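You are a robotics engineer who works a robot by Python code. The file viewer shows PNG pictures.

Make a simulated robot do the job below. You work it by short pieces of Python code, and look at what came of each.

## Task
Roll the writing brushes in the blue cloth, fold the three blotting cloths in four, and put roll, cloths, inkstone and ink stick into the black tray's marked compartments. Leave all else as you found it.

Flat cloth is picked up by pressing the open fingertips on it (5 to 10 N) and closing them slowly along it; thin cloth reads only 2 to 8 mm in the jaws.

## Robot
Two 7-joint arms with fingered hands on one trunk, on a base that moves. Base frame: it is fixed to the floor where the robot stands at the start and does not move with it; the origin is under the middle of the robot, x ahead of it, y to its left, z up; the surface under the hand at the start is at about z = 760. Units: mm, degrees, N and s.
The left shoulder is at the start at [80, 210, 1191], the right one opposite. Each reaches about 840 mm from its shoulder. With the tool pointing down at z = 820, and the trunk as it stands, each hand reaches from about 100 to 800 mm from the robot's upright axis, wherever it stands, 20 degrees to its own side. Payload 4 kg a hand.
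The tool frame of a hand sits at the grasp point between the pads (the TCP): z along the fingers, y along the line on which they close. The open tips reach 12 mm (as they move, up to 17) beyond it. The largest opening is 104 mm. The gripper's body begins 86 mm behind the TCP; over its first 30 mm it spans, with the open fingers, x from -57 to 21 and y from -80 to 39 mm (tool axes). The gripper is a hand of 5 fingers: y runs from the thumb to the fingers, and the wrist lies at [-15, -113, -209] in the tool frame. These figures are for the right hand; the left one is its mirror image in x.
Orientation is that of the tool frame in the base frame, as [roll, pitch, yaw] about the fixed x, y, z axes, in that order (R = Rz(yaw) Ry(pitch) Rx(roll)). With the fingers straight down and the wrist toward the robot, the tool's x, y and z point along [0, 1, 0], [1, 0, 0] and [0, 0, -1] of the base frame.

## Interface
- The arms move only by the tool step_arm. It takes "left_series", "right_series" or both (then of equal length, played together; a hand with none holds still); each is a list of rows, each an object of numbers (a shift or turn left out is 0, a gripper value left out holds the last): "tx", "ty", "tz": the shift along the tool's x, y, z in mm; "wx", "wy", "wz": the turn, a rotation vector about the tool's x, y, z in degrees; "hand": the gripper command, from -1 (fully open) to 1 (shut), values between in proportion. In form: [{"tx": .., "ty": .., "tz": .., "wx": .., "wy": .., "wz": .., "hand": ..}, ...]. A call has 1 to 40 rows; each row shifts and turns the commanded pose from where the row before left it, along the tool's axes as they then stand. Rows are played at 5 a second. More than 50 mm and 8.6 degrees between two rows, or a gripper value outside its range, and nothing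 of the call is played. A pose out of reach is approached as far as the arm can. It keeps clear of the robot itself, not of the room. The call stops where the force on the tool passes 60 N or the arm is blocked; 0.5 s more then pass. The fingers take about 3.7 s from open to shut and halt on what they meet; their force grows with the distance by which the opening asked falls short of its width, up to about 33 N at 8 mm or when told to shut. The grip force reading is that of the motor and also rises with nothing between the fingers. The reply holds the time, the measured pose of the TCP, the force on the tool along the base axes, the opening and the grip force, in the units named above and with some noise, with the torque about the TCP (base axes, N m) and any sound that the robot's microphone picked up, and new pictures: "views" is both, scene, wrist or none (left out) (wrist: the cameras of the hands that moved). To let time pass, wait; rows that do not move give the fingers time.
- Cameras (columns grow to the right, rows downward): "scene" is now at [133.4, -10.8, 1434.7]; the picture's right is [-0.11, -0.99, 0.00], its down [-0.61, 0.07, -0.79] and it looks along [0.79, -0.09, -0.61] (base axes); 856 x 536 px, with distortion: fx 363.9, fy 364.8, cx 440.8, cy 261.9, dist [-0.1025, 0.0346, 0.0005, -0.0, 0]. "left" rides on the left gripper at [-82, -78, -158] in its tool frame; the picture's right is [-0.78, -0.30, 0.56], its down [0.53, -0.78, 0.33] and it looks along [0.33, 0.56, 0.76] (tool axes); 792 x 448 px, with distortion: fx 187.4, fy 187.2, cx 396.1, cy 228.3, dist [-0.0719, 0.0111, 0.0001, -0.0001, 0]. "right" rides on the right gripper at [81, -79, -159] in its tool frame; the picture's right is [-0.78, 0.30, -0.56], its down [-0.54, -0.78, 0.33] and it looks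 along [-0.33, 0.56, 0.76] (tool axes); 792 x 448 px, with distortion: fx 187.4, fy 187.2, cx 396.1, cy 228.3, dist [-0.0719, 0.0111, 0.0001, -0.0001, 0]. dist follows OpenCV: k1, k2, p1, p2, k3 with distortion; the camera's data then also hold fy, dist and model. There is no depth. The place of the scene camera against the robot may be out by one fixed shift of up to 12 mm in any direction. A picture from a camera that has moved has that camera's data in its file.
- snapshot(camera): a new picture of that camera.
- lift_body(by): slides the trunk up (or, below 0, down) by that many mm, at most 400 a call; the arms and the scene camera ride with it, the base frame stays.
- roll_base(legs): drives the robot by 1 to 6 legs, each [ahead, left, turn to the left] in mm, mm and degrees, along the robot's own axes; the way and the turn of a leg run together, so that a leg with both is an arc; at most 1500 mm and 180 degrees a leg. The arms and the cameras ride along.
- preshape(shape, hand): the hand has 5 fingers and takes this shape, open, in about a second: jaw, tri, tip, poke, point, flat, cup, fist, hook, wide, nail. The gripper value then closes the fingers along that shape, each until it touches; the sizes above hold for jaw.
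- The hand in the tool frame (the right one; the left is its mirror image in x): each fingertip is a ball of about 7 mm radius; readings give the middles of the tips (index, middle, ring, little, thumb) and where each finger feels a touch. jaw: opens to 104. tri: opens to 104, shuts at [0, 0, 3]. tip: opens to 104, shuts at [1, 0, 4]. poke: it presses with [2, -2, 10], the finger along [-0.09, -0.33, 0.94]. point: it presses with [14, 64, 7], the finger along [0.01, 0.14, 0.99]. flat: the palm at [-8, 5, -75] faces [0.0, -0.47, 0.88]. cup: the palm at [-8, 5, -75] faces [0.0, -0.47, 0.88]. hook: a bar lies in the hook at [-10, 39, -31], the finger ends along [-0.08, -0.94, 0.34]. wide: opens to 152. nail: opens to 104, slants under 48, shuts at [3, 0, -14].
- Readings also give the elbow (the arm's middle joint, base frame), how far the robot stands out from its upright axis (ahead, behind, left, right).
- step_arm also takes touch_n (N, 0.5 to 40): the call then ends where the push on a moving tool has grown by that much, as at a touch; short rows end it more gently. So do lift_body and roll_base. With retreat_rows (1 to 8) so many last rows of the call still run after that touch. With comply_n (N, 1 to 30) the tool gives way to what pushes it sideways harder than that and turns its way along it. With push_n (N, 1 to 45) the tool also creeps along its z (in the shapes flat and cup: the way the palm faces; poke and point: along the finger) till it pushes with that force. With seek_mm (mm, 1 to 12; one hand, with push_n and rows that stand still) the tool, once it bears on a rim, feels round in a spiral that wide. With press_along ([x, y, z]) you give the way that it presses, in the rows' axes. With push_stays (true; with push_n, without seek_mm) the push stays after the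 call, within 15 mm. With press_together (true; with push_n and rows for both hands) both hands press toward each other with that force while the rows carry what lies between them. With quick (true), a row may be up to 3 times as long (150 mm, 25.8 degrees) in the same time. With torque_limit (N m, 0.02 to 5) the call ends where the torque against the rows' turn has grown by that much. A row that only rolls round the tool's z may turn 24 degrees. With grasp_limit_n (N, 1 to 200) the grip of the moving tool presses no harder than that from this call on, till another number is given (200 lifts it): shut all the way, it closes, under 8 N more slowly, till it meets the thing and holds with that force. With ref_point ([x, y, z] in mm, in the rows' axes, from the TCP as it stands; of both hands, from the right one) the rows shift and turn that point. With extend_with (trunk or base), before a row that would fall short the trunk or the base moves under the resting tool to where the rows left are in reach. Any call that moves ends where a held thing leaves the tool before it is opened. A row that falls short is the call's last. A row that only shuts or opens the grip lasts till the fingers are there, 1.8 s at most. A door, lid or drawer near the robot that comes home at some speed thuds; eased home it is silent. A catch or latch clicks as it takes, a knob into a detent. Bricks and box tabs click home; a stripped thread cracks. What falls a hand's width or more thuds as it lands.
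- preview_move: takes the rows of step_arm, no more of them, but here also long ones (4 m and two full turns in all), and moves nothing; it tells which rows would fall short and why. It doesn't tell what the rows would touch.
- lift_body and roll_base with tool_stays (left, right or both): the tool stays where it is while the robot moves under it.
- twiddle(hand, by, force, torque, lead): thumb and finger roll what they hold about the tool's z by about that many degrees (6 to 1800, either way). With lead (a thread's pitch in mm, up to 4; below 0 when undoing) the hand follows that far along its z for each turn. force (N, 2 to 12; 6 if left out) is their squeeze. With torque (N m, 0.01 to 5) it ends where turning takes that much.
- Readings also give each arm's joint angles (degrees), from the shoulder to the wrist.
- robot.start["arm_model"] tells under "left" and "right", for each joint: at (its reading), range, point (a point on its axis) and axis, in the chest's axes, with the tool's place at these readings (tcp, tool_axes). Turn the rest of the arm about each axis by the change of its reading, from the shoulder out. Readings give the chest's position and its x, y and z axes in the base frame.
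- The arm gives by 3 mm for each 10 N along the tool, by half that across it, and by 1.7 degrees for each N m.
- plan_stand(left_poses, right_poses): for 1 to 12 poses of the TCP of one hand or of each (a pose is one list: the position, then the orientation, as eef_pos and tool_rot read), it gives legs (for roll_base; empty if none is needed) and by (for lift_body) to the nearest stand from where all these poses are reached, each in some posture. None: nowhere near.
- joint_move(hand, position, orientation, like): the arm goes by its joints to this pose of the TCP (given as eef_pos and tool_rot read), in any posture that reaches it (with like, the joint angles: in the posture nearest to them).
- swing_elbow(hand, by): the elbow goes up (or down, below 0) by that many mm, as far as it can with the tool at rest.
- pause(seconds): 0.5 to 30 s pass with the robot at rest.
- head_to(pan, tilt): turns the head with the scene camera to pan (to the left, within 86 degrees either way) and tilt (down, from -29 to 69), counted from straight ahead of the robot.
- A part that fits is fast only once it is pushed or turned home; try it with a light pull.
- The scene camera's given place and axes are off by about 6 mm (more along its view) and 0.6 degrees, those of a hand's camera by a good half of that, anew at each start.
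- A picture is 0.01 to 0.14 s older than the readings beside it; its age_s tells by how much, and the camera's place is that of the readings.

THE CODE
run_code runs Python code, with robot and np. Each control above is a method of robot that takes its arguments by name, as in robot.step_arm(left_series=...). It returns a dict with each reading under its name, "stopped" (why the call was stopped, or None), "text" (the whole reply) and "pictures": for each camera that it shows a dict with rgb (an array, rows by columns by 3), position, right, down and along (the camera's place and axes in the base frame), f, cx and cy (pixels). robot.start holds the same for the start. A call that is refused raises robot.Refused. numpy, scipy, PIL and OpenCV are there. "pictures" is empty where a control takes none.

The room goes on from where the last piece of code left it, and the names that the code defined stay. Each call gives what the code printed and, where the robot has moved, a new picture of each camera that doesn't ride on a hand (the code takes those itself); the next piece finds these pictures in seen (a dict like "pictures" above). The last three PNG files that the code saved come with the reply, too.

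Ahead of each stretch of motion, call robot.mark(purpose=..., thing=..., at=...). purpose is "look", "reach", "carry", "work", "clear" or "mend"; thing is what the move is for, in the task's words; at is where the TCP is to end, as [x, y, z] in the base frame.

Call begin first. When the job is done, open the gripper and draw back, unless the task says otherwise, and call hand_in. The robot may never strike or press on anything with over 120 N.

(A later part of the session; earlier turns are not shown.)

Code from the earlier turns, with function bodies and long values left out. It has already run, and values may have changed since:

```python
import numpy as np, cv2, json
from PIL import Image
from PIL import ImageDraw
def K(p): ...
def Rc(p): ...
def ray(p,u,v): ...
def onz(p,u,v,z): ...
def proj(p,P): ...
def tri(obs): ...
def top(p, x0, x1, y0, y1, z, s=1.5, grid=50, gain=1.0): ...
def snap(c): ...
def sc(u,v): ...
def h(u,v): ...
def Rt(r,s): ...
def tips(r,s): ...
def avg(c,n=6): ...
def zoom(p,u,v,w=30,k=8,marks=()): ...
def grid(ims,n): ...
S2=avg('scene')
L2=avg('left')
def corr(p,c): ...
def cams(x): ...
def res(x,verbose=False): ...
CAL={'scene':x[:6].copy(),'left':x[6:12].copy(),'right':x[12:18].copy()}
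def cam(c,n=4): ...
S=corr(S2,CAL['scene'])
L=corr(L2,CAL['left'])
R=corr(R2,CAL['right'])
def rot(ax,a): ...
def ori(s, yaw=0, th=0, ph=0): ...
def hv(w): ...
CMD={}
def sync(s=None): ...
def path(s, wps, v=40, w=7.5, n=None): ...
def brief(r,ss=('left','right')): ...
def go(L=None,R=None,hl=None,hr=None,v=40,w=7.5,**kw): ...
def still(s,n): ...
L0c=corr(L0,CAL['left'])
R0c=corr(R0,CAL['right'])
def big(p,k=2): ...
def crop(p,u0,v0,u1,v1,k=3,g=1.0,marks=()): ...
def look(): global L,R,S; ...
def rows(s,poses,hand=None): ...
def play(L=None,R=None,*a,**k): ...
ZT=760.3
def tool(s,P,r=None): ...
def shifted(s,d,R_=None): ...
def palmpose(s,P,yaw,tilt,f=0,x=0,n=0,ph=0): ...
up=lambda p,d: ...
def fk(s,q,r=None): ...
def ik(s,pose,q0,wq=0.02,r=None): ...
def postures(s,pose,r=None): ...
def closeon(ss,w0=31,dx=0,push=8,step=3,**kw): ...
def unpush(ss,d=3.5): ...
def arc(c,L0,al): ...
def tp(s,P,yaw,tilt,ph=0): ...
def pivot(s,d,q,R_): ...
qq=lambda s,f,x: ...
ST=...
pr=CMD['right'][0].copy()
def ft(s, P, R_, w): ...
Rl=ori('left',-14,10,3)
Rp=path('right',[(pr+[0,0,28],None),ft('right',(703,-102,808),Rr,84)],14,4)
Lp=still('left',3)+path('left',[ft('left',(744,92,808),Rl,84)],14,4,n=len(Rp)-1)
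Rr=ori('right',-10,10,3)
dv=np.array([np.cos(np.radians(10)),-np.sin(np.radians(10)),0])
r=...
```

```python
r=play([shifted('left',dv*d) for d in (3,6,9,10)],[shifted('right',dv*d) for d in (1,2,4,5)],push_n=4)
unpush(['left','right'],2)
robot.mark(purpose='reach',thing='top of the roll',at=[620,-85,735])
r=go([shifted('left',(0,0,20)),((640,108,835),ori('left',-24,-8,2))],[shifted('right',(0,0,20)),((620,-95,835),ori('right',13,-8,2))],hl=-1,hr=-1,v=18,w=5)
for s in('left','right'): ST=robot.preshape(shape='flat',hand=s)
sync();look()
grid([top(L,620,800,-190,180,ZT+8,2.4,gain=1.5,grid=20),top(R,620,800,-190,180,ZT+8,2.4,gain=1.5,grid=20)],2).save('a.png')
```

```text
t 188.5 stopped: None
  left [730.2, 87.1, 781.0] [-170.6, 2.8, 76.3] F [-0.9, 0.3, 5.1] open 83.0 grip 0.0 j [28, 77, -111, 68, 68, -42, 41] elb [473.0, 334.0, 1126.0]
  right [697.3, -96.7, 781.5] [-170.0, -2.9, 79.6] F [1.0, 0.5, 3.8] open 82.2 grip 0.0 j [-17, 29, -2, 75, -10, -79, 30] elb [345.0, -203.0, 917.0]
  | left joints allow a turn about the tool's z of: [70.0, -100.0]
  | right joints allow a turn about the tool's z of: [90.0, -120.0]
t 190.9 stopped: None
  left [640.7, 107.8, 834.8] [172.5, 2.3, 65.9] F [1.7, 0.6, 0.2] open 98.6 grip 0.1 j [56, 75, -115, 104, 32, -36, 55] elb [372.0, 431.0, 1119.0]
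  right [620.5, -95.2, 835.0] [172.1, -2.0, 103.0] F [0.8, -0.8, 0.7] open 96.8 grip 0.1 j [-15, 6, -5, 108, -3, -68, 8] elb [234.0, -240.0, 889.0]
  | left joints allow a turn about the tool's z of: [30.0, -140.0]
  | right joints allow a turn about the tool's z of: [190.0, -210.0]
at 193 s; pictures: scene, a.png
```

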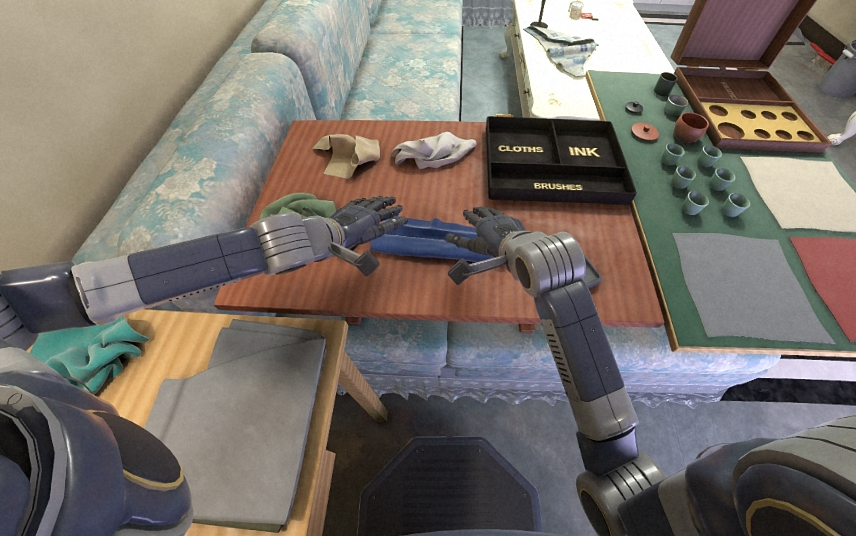

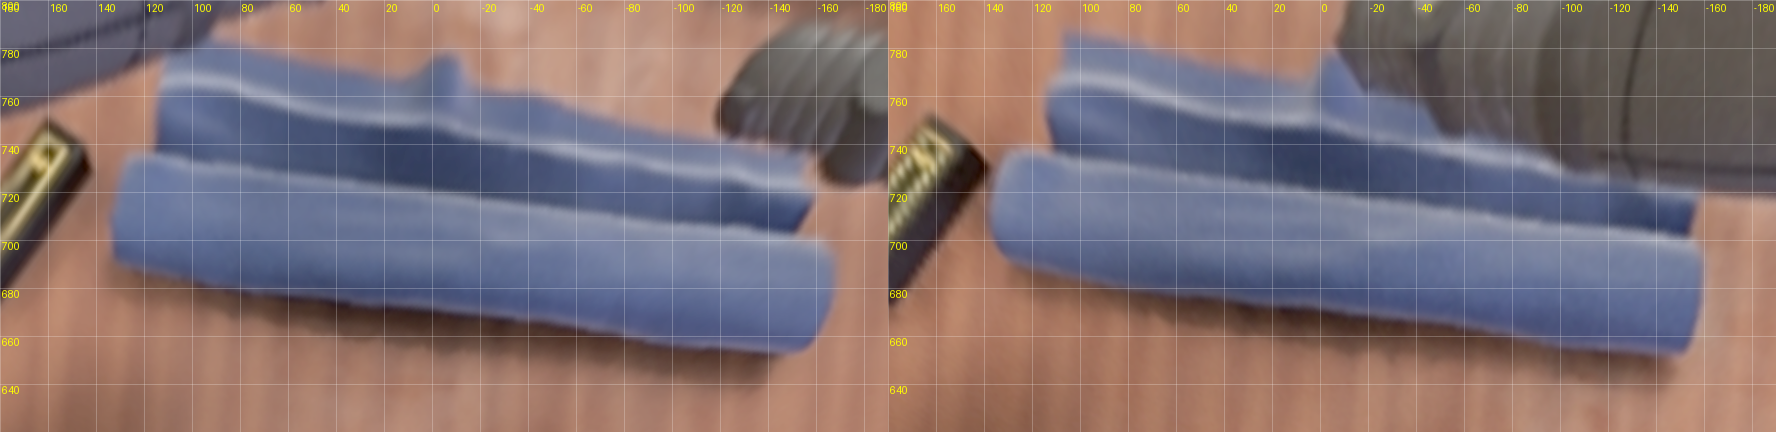

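```python
Ls=palmpose('left',(708,62,787),-27,5,104,0,7,4);Rs=palmpose('right',(692,-70,787),13,5,104,0,7,4)
r=go([up(Ls,18),Ls],[up(Rs,18),Rs],v=16,w=5);sync()
robot.mark(purpose='work',thing='roll the brushes in the blue cloth',at=[735,-95,715])
r=play([shifted('left',(0,0,-3))]*8,[shifted('right',(0,0,-3))]*8,push_n=7)
print(tips(r,'left').round().tolist(),tips(r,'right').round().tolist())
dv=np.array([np.cos(np.radians(6)),-np.sin(np.radians(6)),0])
ds=np.linspace(5,120,21);k=np.clip((ds-30)/50,0,1)
Lp=[pivot('left',dv*d,qq('left',80,15),ori('left',-27,-28.1+5-3*a,4+2*a)) for d,a in zip(ds,k)]
Rp=[pivot('right',dv*d*1.03,qq('right',80,15),ori('right',13,-28.1+5-3*a,4+2*a)) for d,a in zip(ds,k)]
r=play(Lp,Rp,push_n=5)
print(tips(r,'left').round().tolist(),tips(r,'right').round().tolist())
look()
top(S,660,880,-200,200,ZT+10,3,gain=1.4).save('b.png')
```

```text
t 195.0 stopped: None
  left [633.8, 89.4, 731.7] [157.0, 3.5, 61.3] F [0.6, 0.8, 1.3] open 0.0 grip 0.0 j [73, 43, -121, 88, -3, -11, 50] elb [267.0, 388.0, 977.0]
  right [613.0, -77.9, 732.3] [156.9, -3.5, 104.7] F [1.2, -0.8, 0.4] open 0.0 grip 0.1 j [-15, -9, -7, 92, -12, -23, 17] elb [158.0, -260.0, 897.0]
  | left joints allow a turn about the tool's z of: [290.0, -120.0]
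  | right joints allow a turn about the tool's z of: [0.0, 0.0]
t 197.1 stopped: None
  left [632.7, 89.2, 720.6] [156.8, 3.4, 61.3] F [0.3, 1.2, 3.3] open 0.0 grip 0.0 j [74, 41, -121, 86, -4, -9, 49] elb [262.0, 381.0, 970.0]
  right [611.8, -77.3, 718.7] [156.5, -3.4, 104.7] F [1.8, -0.3, 4.1] open 0.0 grip 0.1 j [-14, -9, -8, 89, -15, -20, 19] elb [158.0, -259.0, 897.0]
  | left_mean force: [0.7, 0.86, 1.86]
  | right_mean force: [1.26, -0.61, 2.55]
  | left joints allow a turn about the tool's z of: [290.0, -120.0]
  | right joints allow a turn about the tool's z of: [0.0, 0.0]
[[698.0, 44.0, 781.0], [718.0, 58.0, 780.0], [720.0, 82.0, 780.0], [708.0, 113.0, 780.0], [643.0, 41.0, 788.0]] [[686.0, -49.0, 781.0], [703.0, -69.0, 780.0], [699.0, -92.0, 779.0], [680.0, -120.0, 780.0], [635.0, -34.0, 787.0]]
t 201.9 stopped: None
  left [752.7, 72.6, 710.6] [153.5, 6.1, 60.2] F [3.1, -0.1, 7.8] open 0.0 grip 0.1 j [42, 46, -100, 57, 4, 4, 54] elb [371.0, 338.0, 982.0]
  right [737.1, -87.6, 710.9] [153.9, -5.9, 105.6] F [-1.0, 1.6, 6.1] open 96.0 grip 0.0 j [-8, 12, -5, 65, 20, -15, -14] elb [268.0, -236.0, 893.0]
  | left joints allow a turn about the tool's z of: [80.0, -170.0]
  | right joints allow a turn about the tool's z of: [0.0, 0.0]
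[[815.0, 31.0, 776.0], [836.0, 45.0, 774.0], [840.0, 68.0, 772.0], [827.0, 100.0, 771.0], [761.0, 29.0, 782.0]] [[808.0, -62.0, 775.0], [825.0, -81.0, 774.0], [822.0, -105.0, 772.0], [803.0, -132.0, 770.0], [757.0, -47.0, 782.0]]
at 202 s; pictures: scene, b.png
```

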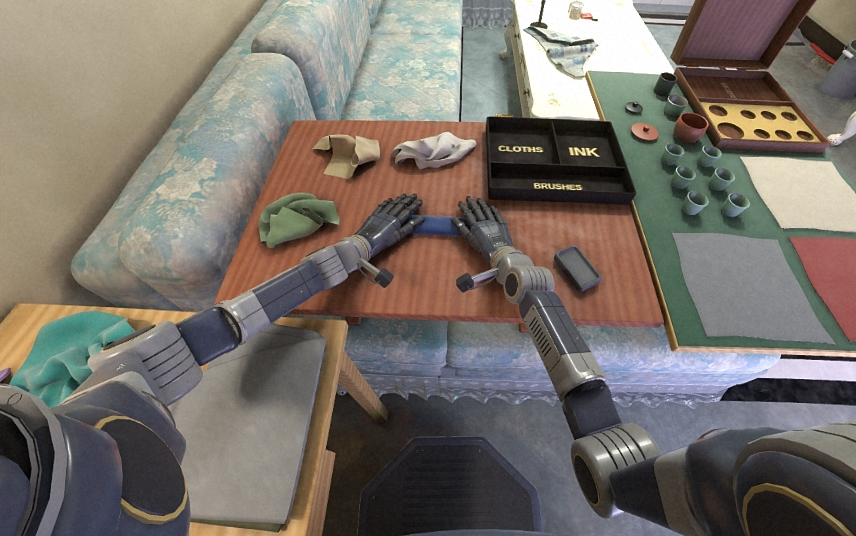

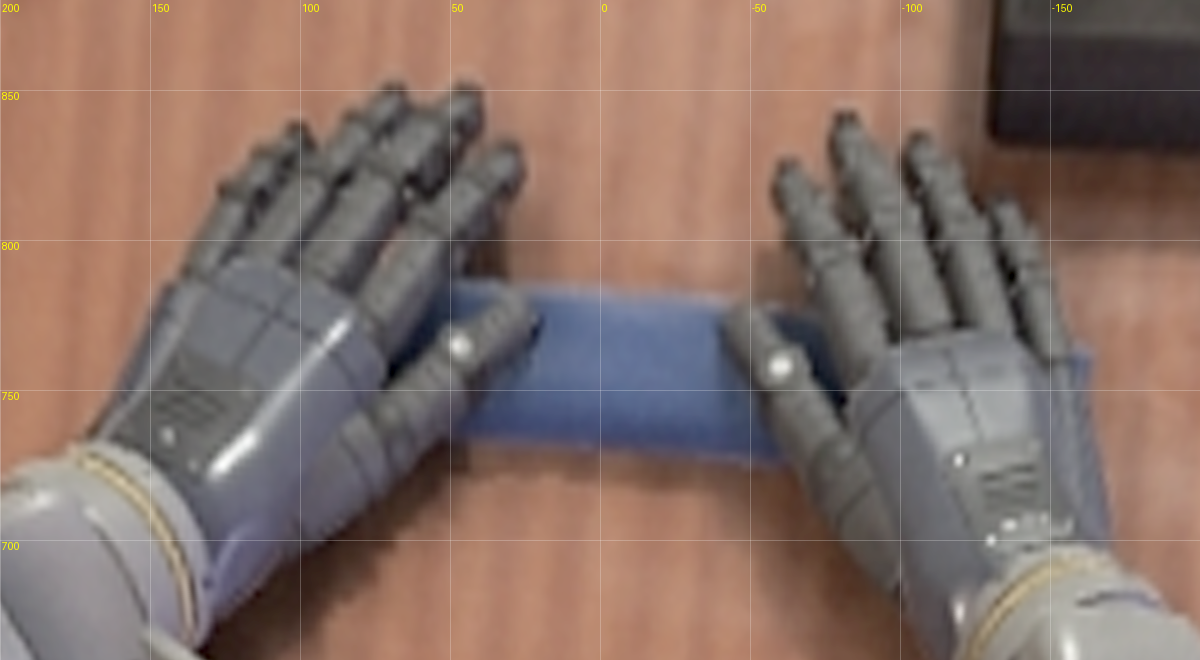

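```python
robot.mark(purpose='reach',thing='the roll',at=[755,-8,773])
unpush(['left','right'],2)
r=go([shifted('left',(0,0,28)),((720,235,880),ori('left',-10,0,5))],[shifted('right',(0,0,28)),((735,-50,850),ori('right',-3,-4,0))],v=25,w=6)
for s in('left','right'): ST=robot.preshape(shape='jaw',hand=s)
sync();look()
grid([top(L,680,840,-190,180,ZT+10,2.4,gain=1.5,grid=20),top(R,680,840,-190,180,ZT+10,2.4,gain=1.5,grid=20)],2).save('a.png')
```

```text
t 206.5 stopped: None
  left [719.1, 235.2, 879.5] [-179.8, 4.7, 80.3] F [1.0, 0.2, -0.6] open 0.0 grip 0.0 j [59, 64, -83, 85, 58, -58, 17] elb [344.0, 420.0, 1056.0]
  right [733.8, -50.0, 847.8] [176.1, 0.2, 87.0] F [-0.3, -0.6, 1.7] open 96.0 grip 0.0 j [-26, 33, 1, 77, -20, -74, 27] elb [355.0, -175.0, 926.0]
  | left joints allow a turn about the tool's z of: [110.0, -160.0]
  | right joints allow a turn about the tool's z of: [90.0, -130.0]
at 208 s; pictures: scene, a.png
```

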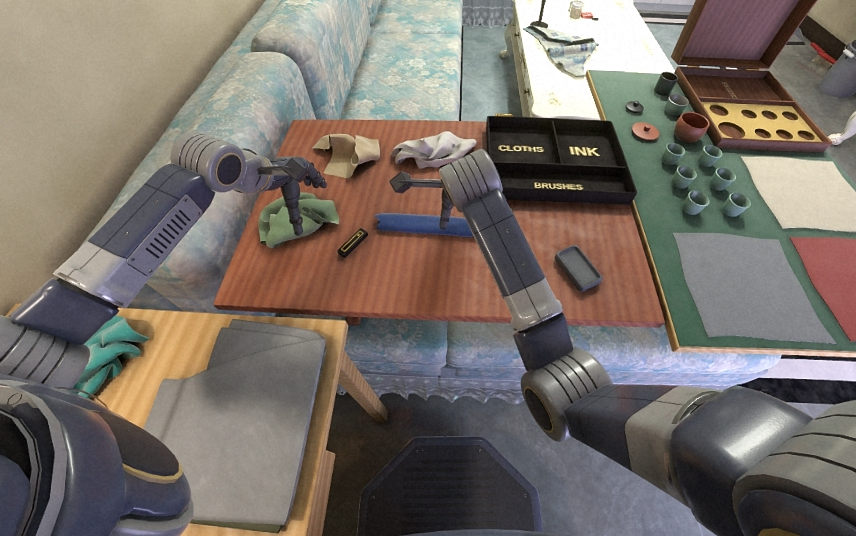

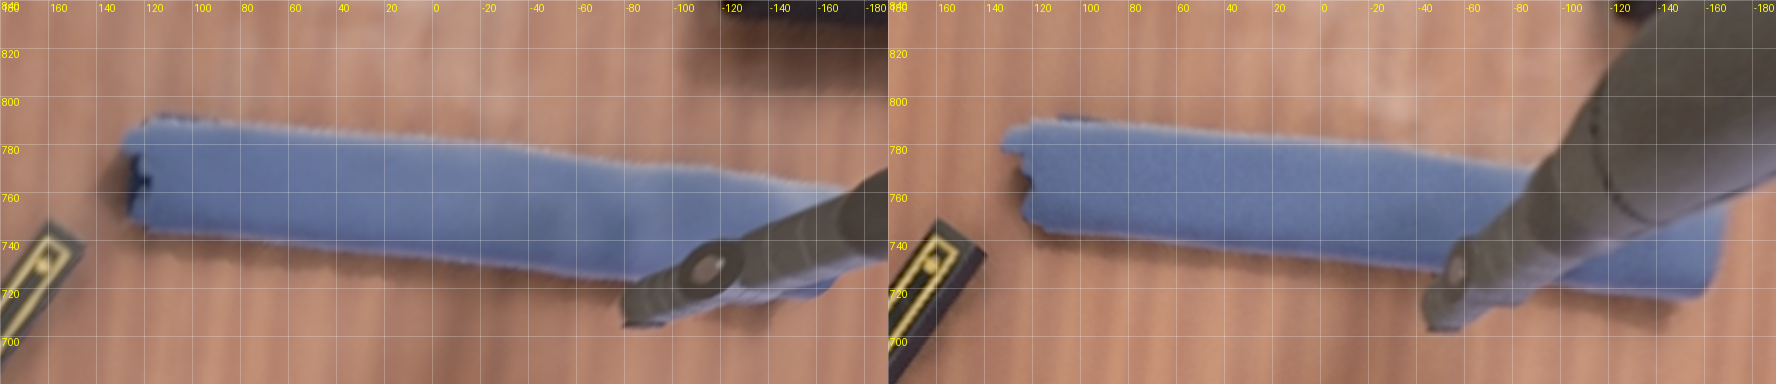

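```python
Rr=ori('right',-6,0,0)
r=go(R=[((752,-20,812),Rr),((755,-14,790),None),((755,-14,774),None)],hr=hv(60),v=8,w=4);sync('right')
r=play(R=still('right',3),push_n=3)
ws=[56,52,48,44,40,36,32,28,24,20,18,18]
r=play(R=still('right',len(ws)),hr=[hv(w) for w in ws],grasp_limit_n=10,push_n=3)
print(r['right_fingertips'])
look()
grid([crop(L,440,100,740,300,3,1.7),crop(R,220,130,520,330,3,1.7)],2).save('a.png')
```

```text
t 211.6 stopped: None
  right [754.6, -14.1, 774.4] [-179.9, 0.0, 84.2] F [1.1, 0.2, 1.7] open 59.6 grip 0.1 j [-28, 39, 1, 55, -22, -64, 38] elb [375.0, -158.0, 943.0]
  | right joints allow a turn about the tool's z of: [50.0, -90.0]
t 212.4 stopped: None
  right [754.6, -14.3, 773.5] [-179.8, 0.1, 84.2] F [1.1, 0.2, 1.7] open 59.6 grip 0.1 j [-28, 39, 1, 55, -22, -64, 38] elb [375.0, -158.0, 942.0]
  | left_mean force: [0.96, 0.2, -0.67]
  | right_mean force: [1.11, 0.13, 1.73]
  | right joints allow a turn about the tool's z of: [50.0, -90.0]
t 215.9 stopped: None
  right [756.2, -13.8, 778.8] [179.8, -0.1, 84.2] F [2.8, -1.4, 7.2] open 22.6 grip 5.9 j [-28, 39, 1, 56, -22, -64, 38] elb [376.0, -158.0, 943.0]
  | left_mean force: [0.95, 0.2, -0.65]
  | right_mean force: [1.75, -0.32, 4.09]
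  | right joints allow a turn about the tool's z of: [50.0, -100.0]
[[6.4, 19.0, 4.0], [-11.7, 19.8, 3.0], [-27.5, 15.8, -0.5], [-42.1, 18.3, -11.6], [-0.1, -13.4, 2.6]]
at 217 s; pictures: scene, a.png
```

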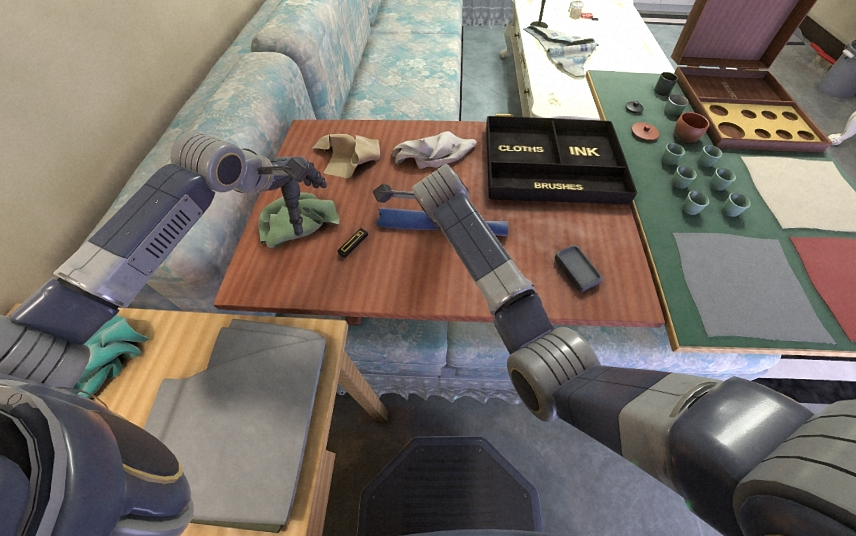

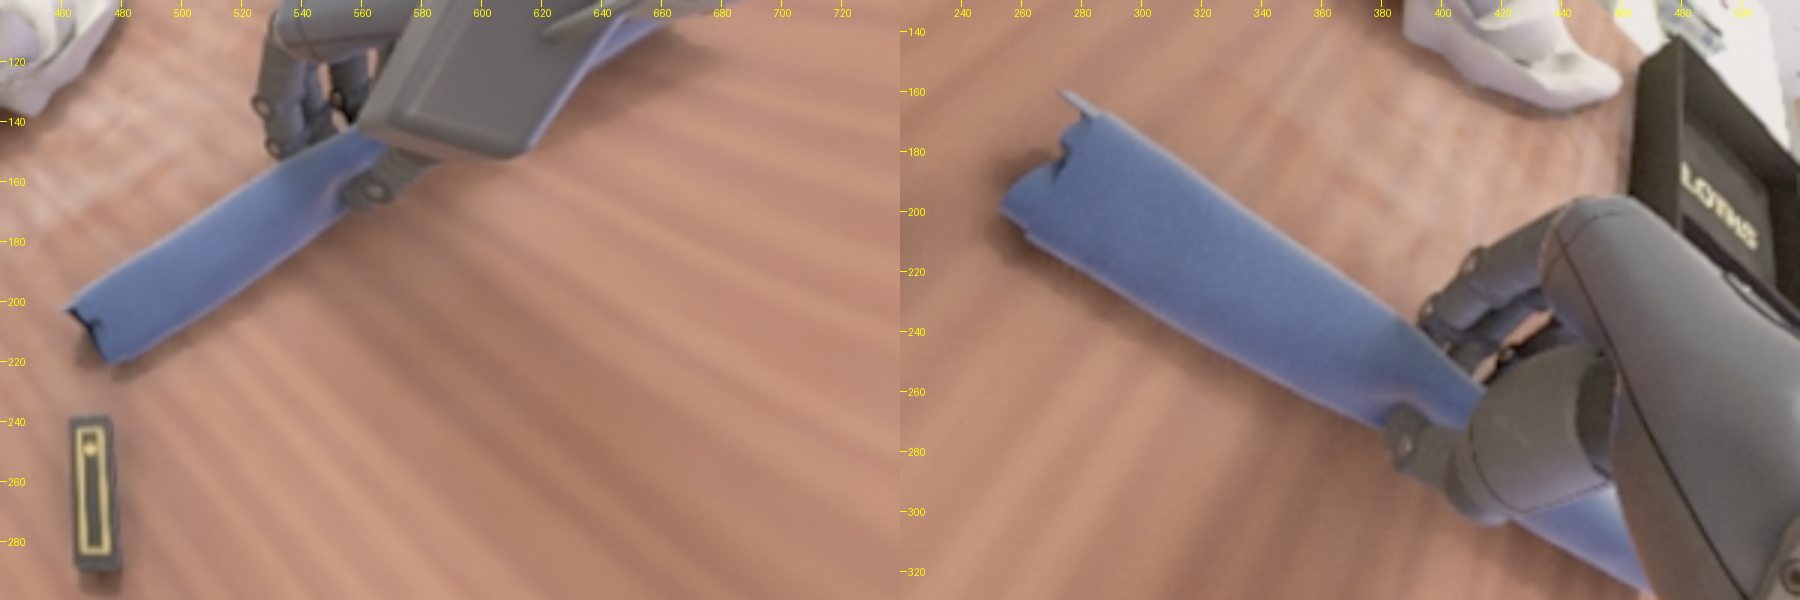

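```python
robot.mark(purpose='carry',thing='the roll, off the folding space',at=[756,-280,779])
r=go(R=[((757,-100,779),ori('right',-4)),((755,-280,779),ori('right',-3))],v=18,push_n=4)
look()
top(S,540,1150,-480,460,ZT+5,1.6,gain=1.3).save('a.png')
```

```text
t 221.5 stopped: None
  right [753.6, -280.1, 780.4] [-179.8, 0.1, 86.7] F [0.2, 1.3, 3.7] open 16.0 grip 1.3 j [1, 29, 9, 72, 0, -64, -7] elb [351.0, -239.0, 916.0]
  | right joints allow a turn about the tool's z of: [110.0, -90.0]
at 221 s; pictures: scene, a.png
```

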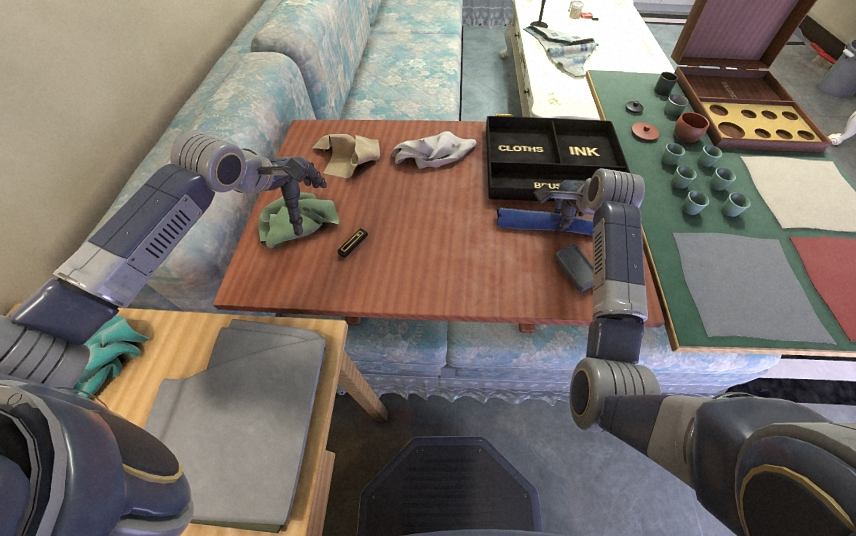

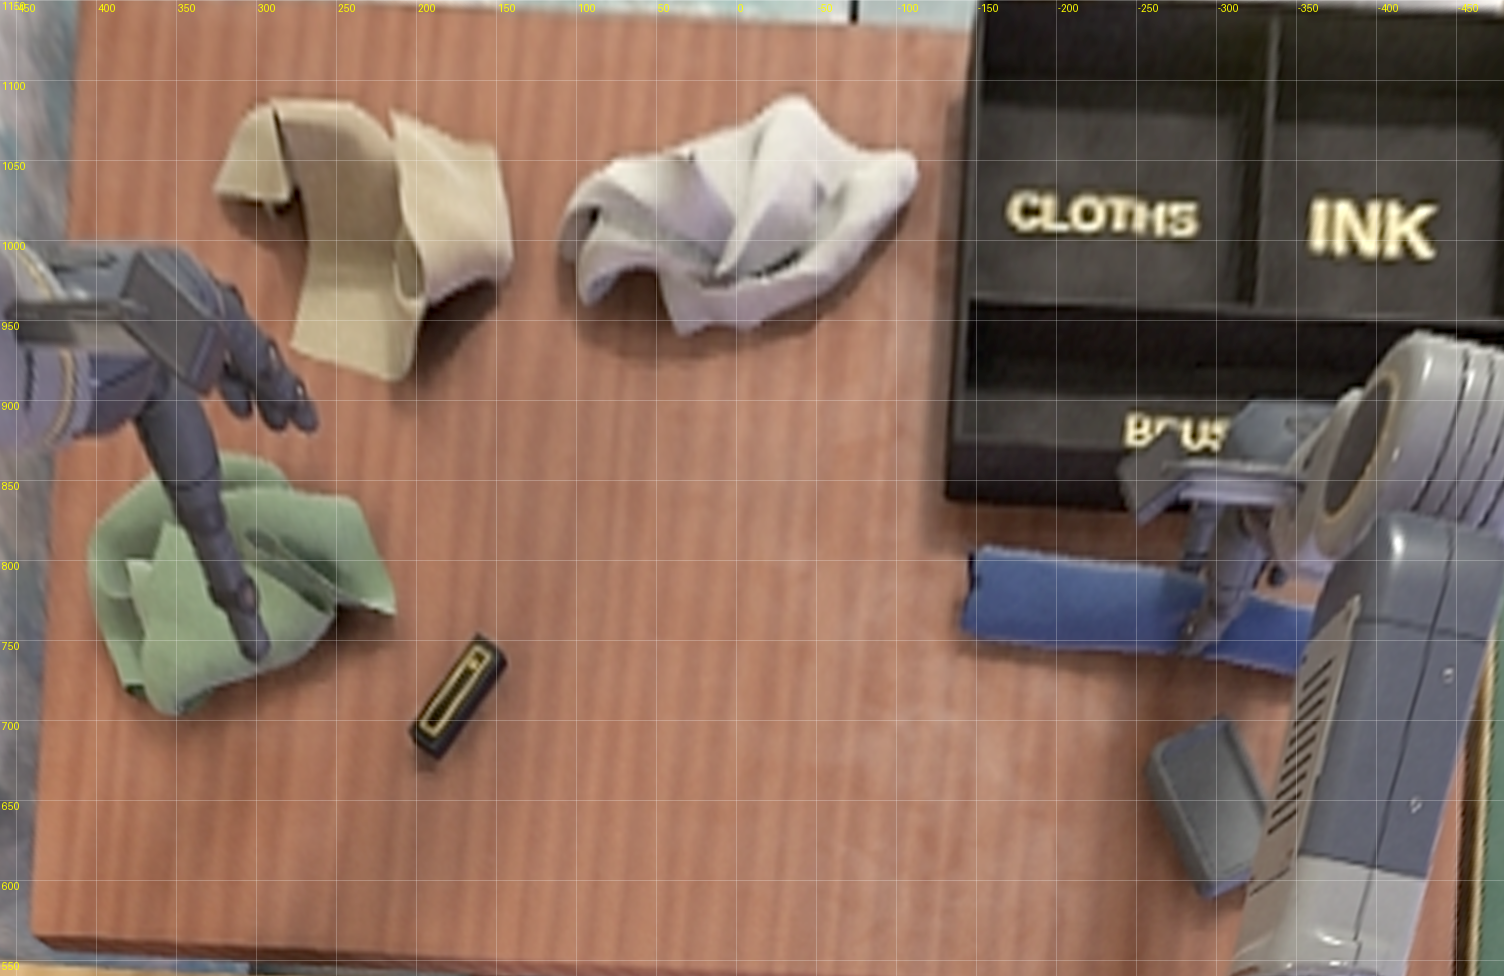

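```python
robot.mark(purpose='clear',thing='the roll',at=[700,-130,880])
pr=CMD['right'][0].copy();unpush(['right'],1.5)
r=play(R=[(pr+d,CMD['right'][1]) for d in([0,0,1],[0,0,3],[0,0,6],[0,0,12])]+[(pr+[0,0,22],CMD['right'][1])],hr=[hv(22),hv(30),hv(38),hv(44)])
r=go(R=[(pr+[-5,10,55],None),((690,-110,890),ori('right',5,0,5))],v=30);sync()
look()
def rect(p,P,size,px=800,gain=1.3,marks=(),upv=(1,0,0)):
    # undistorted virtual view aimed at P, world +x up
    o=np.array(p['position']);a=np.array(P,float)-o;dist=np.linalg.norm(a);a/=dist
    rt=np.cross(a,np.array(upv,float));rt/=np.linalg.norm(rt);dn=np.cross(a,rt);f=px*dist/size
    g=(np.arange(px)-px/2+.5)/f;U,Vv=np.meshgrid(g,g)
    uv=proj(p,o+(a+U[...,None]*rt+Vv[...,None]*dn).reshape(-1,3)*dist)
    im=cv2.remap(p['rgb'],uv[:,0].reshape(px,px).astype('f4'),uv[:,1].reshape(px,px).astype('f4'),cv2.INTER_CUBIC)
    im=(255*(im/255.)**(1/gain)).astype('u1')
    q=dict(rgb=im,position=o,right=rt,down=dn,along=a,f=f,fy=f,cx=px/2-.5,cy=px/2-.5,dist=np.zeros(5))
    return q
def show(qs,name='a.png',marks=(),n=None):
    ims=[]
    for q in qs:
        I=Image.fromarray(q['rgb']);D=ImageDraw.Draw(I)
        for t in range(100,I.width,100): D.line([(t,0),(t,8)],fill='yellow');D.text((t-8,9),str(t),fill='yellow');D.line([(0,t),(8,t)],fill='yellow');D.text((10,t-5),str(t),fill='yellow')
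        if len(marks):
            for i,(a,b) in enumerate(proj(q,marks)): D.ellipse([a-3,b-3,a+3,b+3],fill='red');D.text((a+5,b),str(i),fill='red')
        ims.append(I)
    grid(ims,n or len(ims)).save(name)
G=(785,310,780)
Q=[rect(p,G,260,600) for p in(corr(S2,CAL['scene']),corr(L2,CAL['left']),S,L,L0c,R0c)]
show(Q,n=3)
```

```text
t 222.9 stopped: None
  right [752.9, -281.0, 801.7] [-179.7, 0.2, 87.1] F [1.3, 0.2, 1.4] open 42.0 grip 0.2 j [1, 30, 9, 75, 0, -68, -7] elb [356.0, -239.0, 919.0]
  | right joints allow a turn about the tool's z of: [110.0, -90.0]
t 225.3 stopped: None
  right [688.4, -110.6, 889.6] [-179.9, -4.8, 95.4] F [0.5, 0.2, 1.9] open 42.0 grip 0.0 j [-16, 28, 2, 95, -2, -86, 9] elb [343.0, -206.0, 915.0]
  | right joints allow a turn about the tool's z of: [150.0, -160.0]
at 225 s; pictures: scene, a.png
```

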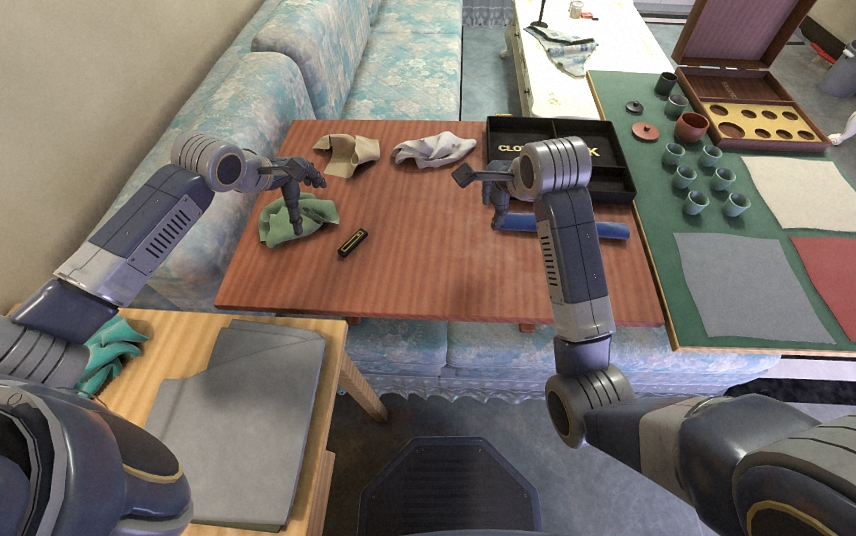

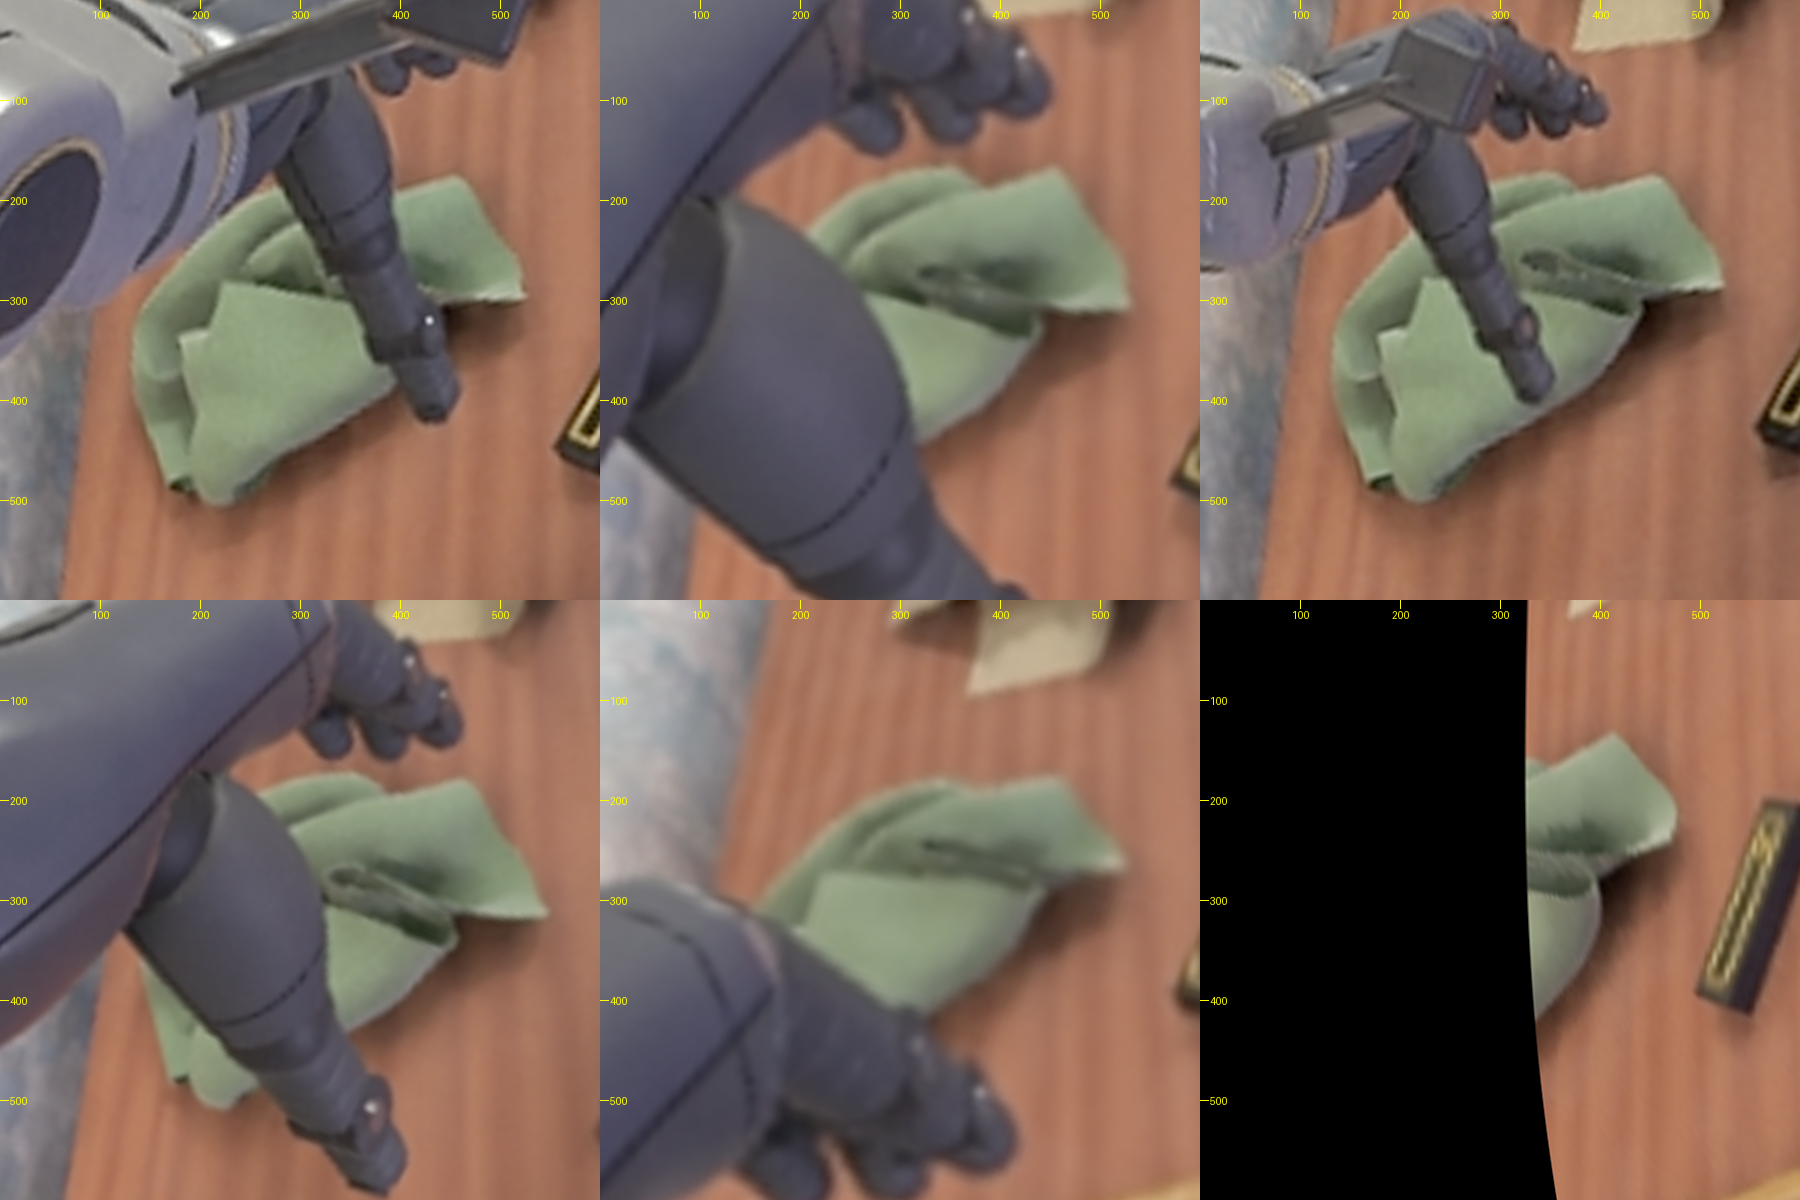

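```python
A_=tri([(Q[0],222,282),(Q[2],222,278),(Q[4],222,272)]);print('A',A_)
print('B',tri([(Q[0],526,297),(Q[1],530,306),(Q[2],524,287),(Q[3],548,315),(Q[4],528,268)]))
print('B2',tri([(Q[0],458,177),(Q[1],456,168),(Q[2],458,176),(Q[3],468,180),(Q[4],462,177),(Q[5],415,134)]))
print('fold',tri([(Q[1],440,322),(Q[2],441,308),(Q[3],456,338),(Q[4],443,283)]))
print('hairpin',tri([(Q[1],320,272),(Q[2],320,260),(Q[3],330,276),(Q[4],322,246)]))
show([rect(L,(790,270,780),170,800),rect(R,(790,290,780),240,800)])
```

```text
A (array([780.48959353, 329.07513577, 813.668931  ]), [0.2, 0.2, 0.3])
B (array([759.81455377, 209.68987903, 772.78848586]), [0.6, 0.2, 0.3, 0.2, 0.4])
B2 (array([827.43447447, 233.37778422, 775.92566323]), [1.3, 1.5, 0.8, 0.9, 2.2, 0.7])
fold (array([752.82915419, 241.42372786, 786.80699265]), [2.2, 1.3, 1.9, 0.9])
hairpin (array([778.31555635, 284.14622699, 807.46043846]), [1.6, 1.4, 1.3, 0.4])
at 225 s; pictures: a.png
```

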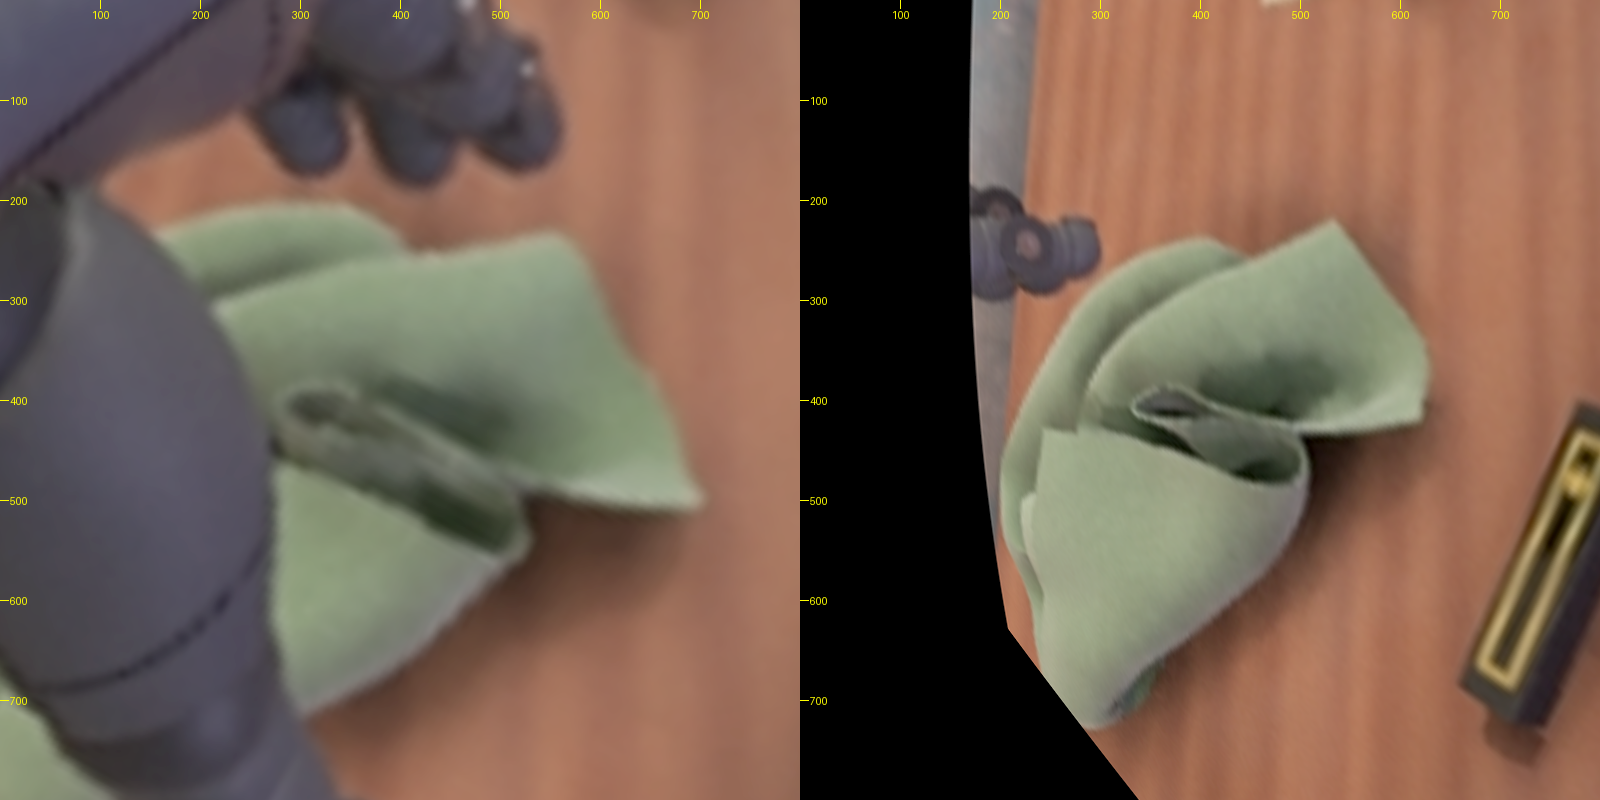

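```python
def reach(s,pose,dx=0,dz=0,q0=None):
    rr=dict(ST);rr['chest position']=list(np.array(ST['chest position'])+[dx,0,dz])
    q,e=ik(s,pose,np.array(ST[s+'_joint angles']) if q0 is None else q0,r=rr);P=fk(s,q,rr)[2]
    return q.round().astype(int).tolist(),round(e,1),P[3].round().astype(int).tolist()
for dx,dz in((80,0),(90,0),(80,-60)):
    for yaw in(20,35,50): print(dx,dz,yaw,reach('right',(np.array([768,222,772.]),ori('right',yaw)),dx,dz))
for yaw in(-20,0,20): print(yaw,reach('left',(np.array([768,323,806.]),ori('left',yaw)),80))
```

```text
80 0 20 ([-47, 60, -9, 19, -16, -48, 41], np.float64(0.1), [476, -60, 1021])
80 0 35 ([-44, 57, -5, 23, -5, -45, 16], np.float64(0.0), [478, -73, 1010])
80 0 50 ([-42, 59, 0, 21, 7, -43, -11], np.float64(0.0), [485, -76, 1015])
90 0 20 ([-47, 57, -9, 24, -16, -50, 41], np.float64(0.0), [479, -65, 1010])
90 0 35 ([-45, 55, -6, 28, -6, -47, 17], np.float64(0.0), [481, -77, 1000])
90 0 50 ([-42, 56, -2, 26, 7, -45, -9], np.float64(0.0), [489, -81, 1004])
80 -60 20 ([-46, 59, -8, 32, -14, -59, 36], np.float64(0.0), [477, -63, 958])
80 -60 35 ([-44, 57, -6, 35, -4, -56, 14], np.float64(0.0), [480, -75, 950])
80 -60 50 ([-41, 58, -3, 33, 8, -55, -9], np.float64(0.0), [488, -79, 954])
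-20 ([70, 58, -86, 76, 69, -50, -18], np.float64(0.0), [370, 425, 1027])
0 ([71, 57, -90, 83, 47, -51, 17], np.float64(0.0), [366, 423, 1023])
20 ([67, 52, -87, 86, 27, -62, 44], np.float64(0.0), [375, 404, 1001])
at 225 s; pictures: none, as the robot has not moved
```

```python
robot.mark(purpose='reach',thing='corner of the green blotting cloth',at=[769,322,806])
ST=robot.roll_base(legs=[[80,0,0]]);sync();print(ST['robot x, y, heading'],ST['stopped'])
Rl=ori('left',10,0,0)
r=go(L=[((775,310,862),Rl),((770,322,838),None)],hl=hv(40),v=12,w=4);sync()
look()
show([rect(L,(780,310,800),170,800),rect(R,(790,290,790),240,800)],marks=[A_[0],(760,210,773)])
```

```text
[220.8, -31.1, -0.1] None
t 230.4 stopped: None
  left [770.9, 321.7, 837.8] [179.9, 0.0, 100.0] F [0.7, 0.4, 0.4] open 41.6 grip 0.1 j [69, 58, -87, 88, 39, -59, 33] elb [374.0, 424.0, 1030.0]
  | left joints allow a turn about the tool's z of: [120.0, -150.0]
at 230 s; pictures: scene, a.png
```

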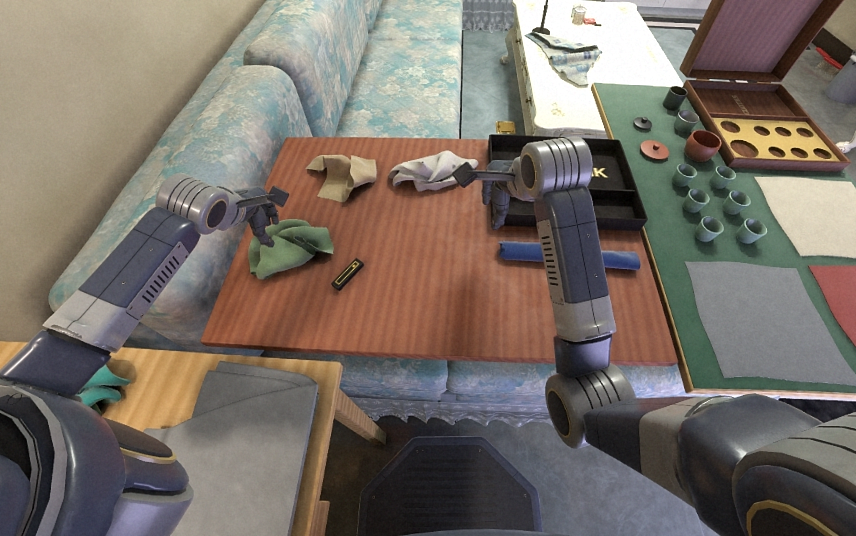

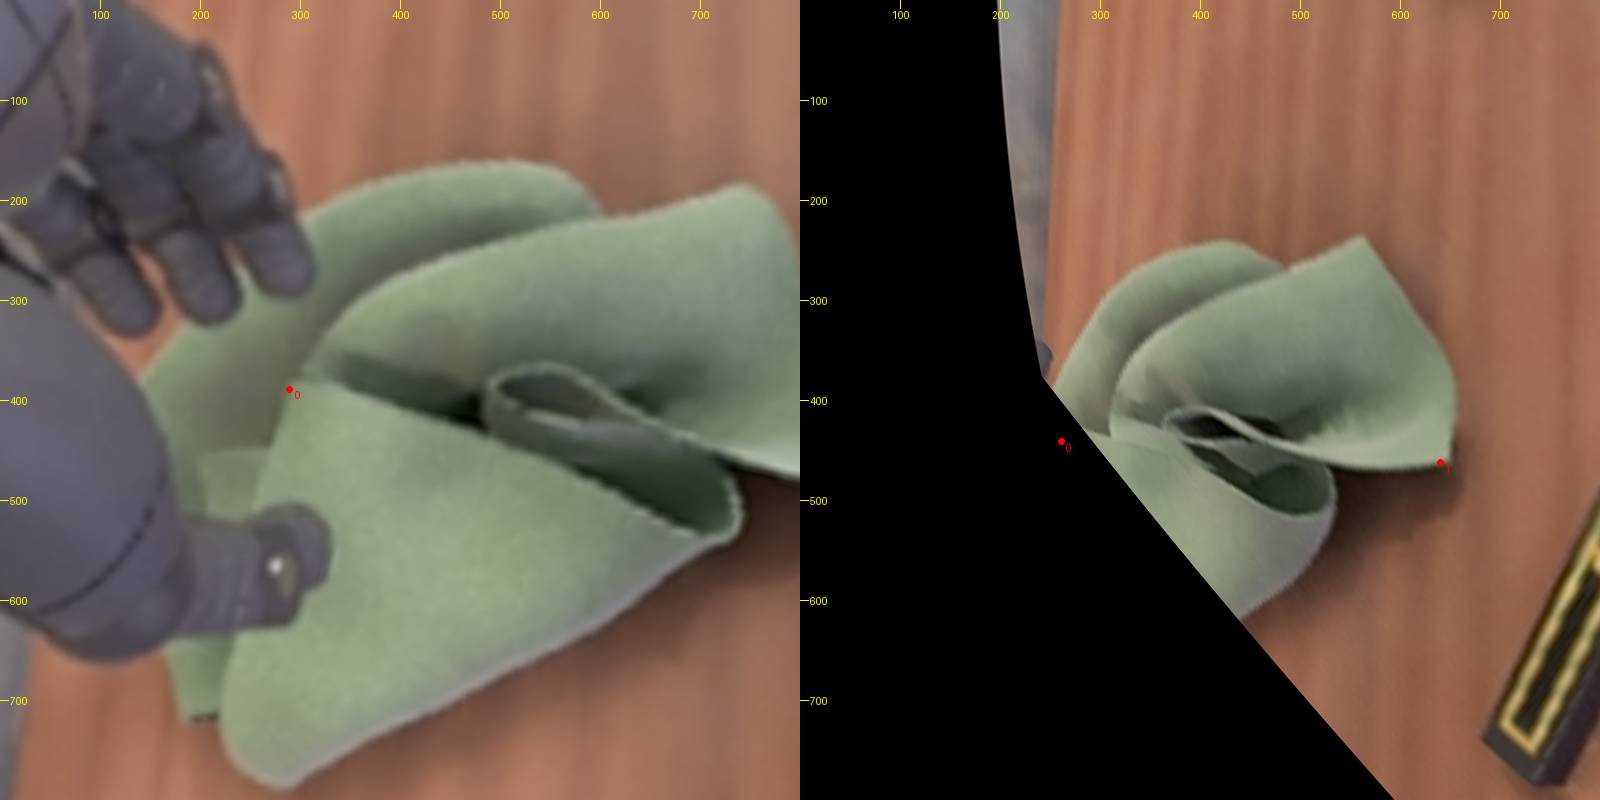

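```python
Rl=ori('left',12,6,0)
r=go(L=[((772,321,820),Rl),((770,320,808),None)],hl=hv(32),v=5,w=3)
ws=[26,20,14,8,3,0,0,0]
r=play(L=still('left',len(ws)),hl=[hv(w) for w in ws],grasp_limit_n=12)
print(r['left_fingertips'])
r=go(L=[((768,332,840),None),((760,345,872),ori('left',5,0,5))],v=10,w=3);sync()
look()
show([rect(L,(770,300,810),240,800),rect(R,(790,280,800),240,800)],marks=[(760,210,773)])
```

```text
t 232.4 stopped: None
  left [770.0, 320.1, 807.6] [-174.1, 0.0, 102.1] F [1.0, 0.4, -0.7] open 32.0 grip 0.0 j [65, 58, -88, 82, 42, -61, 34] elb [393.0, 419.0, 1030.0]
  | left joints allow a turn about the tool's z of: [100.0, -130.0]
t 234.9 stopped: None
  left [770.1, 319.9, 807.9] [-174.1, 0.0, 102.0] F [1.0, 0.4, -0.6] open 8.4 grip 12.5 j [65, 59, -88, 82, 42, -61, 34] elb [393.0, 419.0, 1030.0]
  | left_mean force: [1.06, 0.37, -0.67]
  | right_mean force: [1.03, 0.26, 1.15]
  | left joints allow a turn about the tool's z of: [100.0, -130.0]
[[-5.4, 8.8, 2.2], [12.3, 7.6, 1.7], [27.5, 7.3, -0.3], [42.5, 9.1, -12.2], [-0.6, -0.4, -0.1]]
t 236.3 stopped: stopped in row 5 (left hand): the held thing left the tool; the commanded pose is now the measured one
  left [767.4, 332.2, 841.2] [-174.5, 0.2, 101.5] F [-0.3, 0.1, -0.7] open 0.0 grip 8.7 j [67, 62, -86, 84, 46, -64, 32] elb [388.0, 430.0, 1046.0]
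  | left joints allow a turn about the tool's z of: [110.0, -140.0]
  | stopped in row 5 (left hand): the held thing left the tool; the commanded pose is now the measured one
at 236 s; pictures: scene, a.png
```

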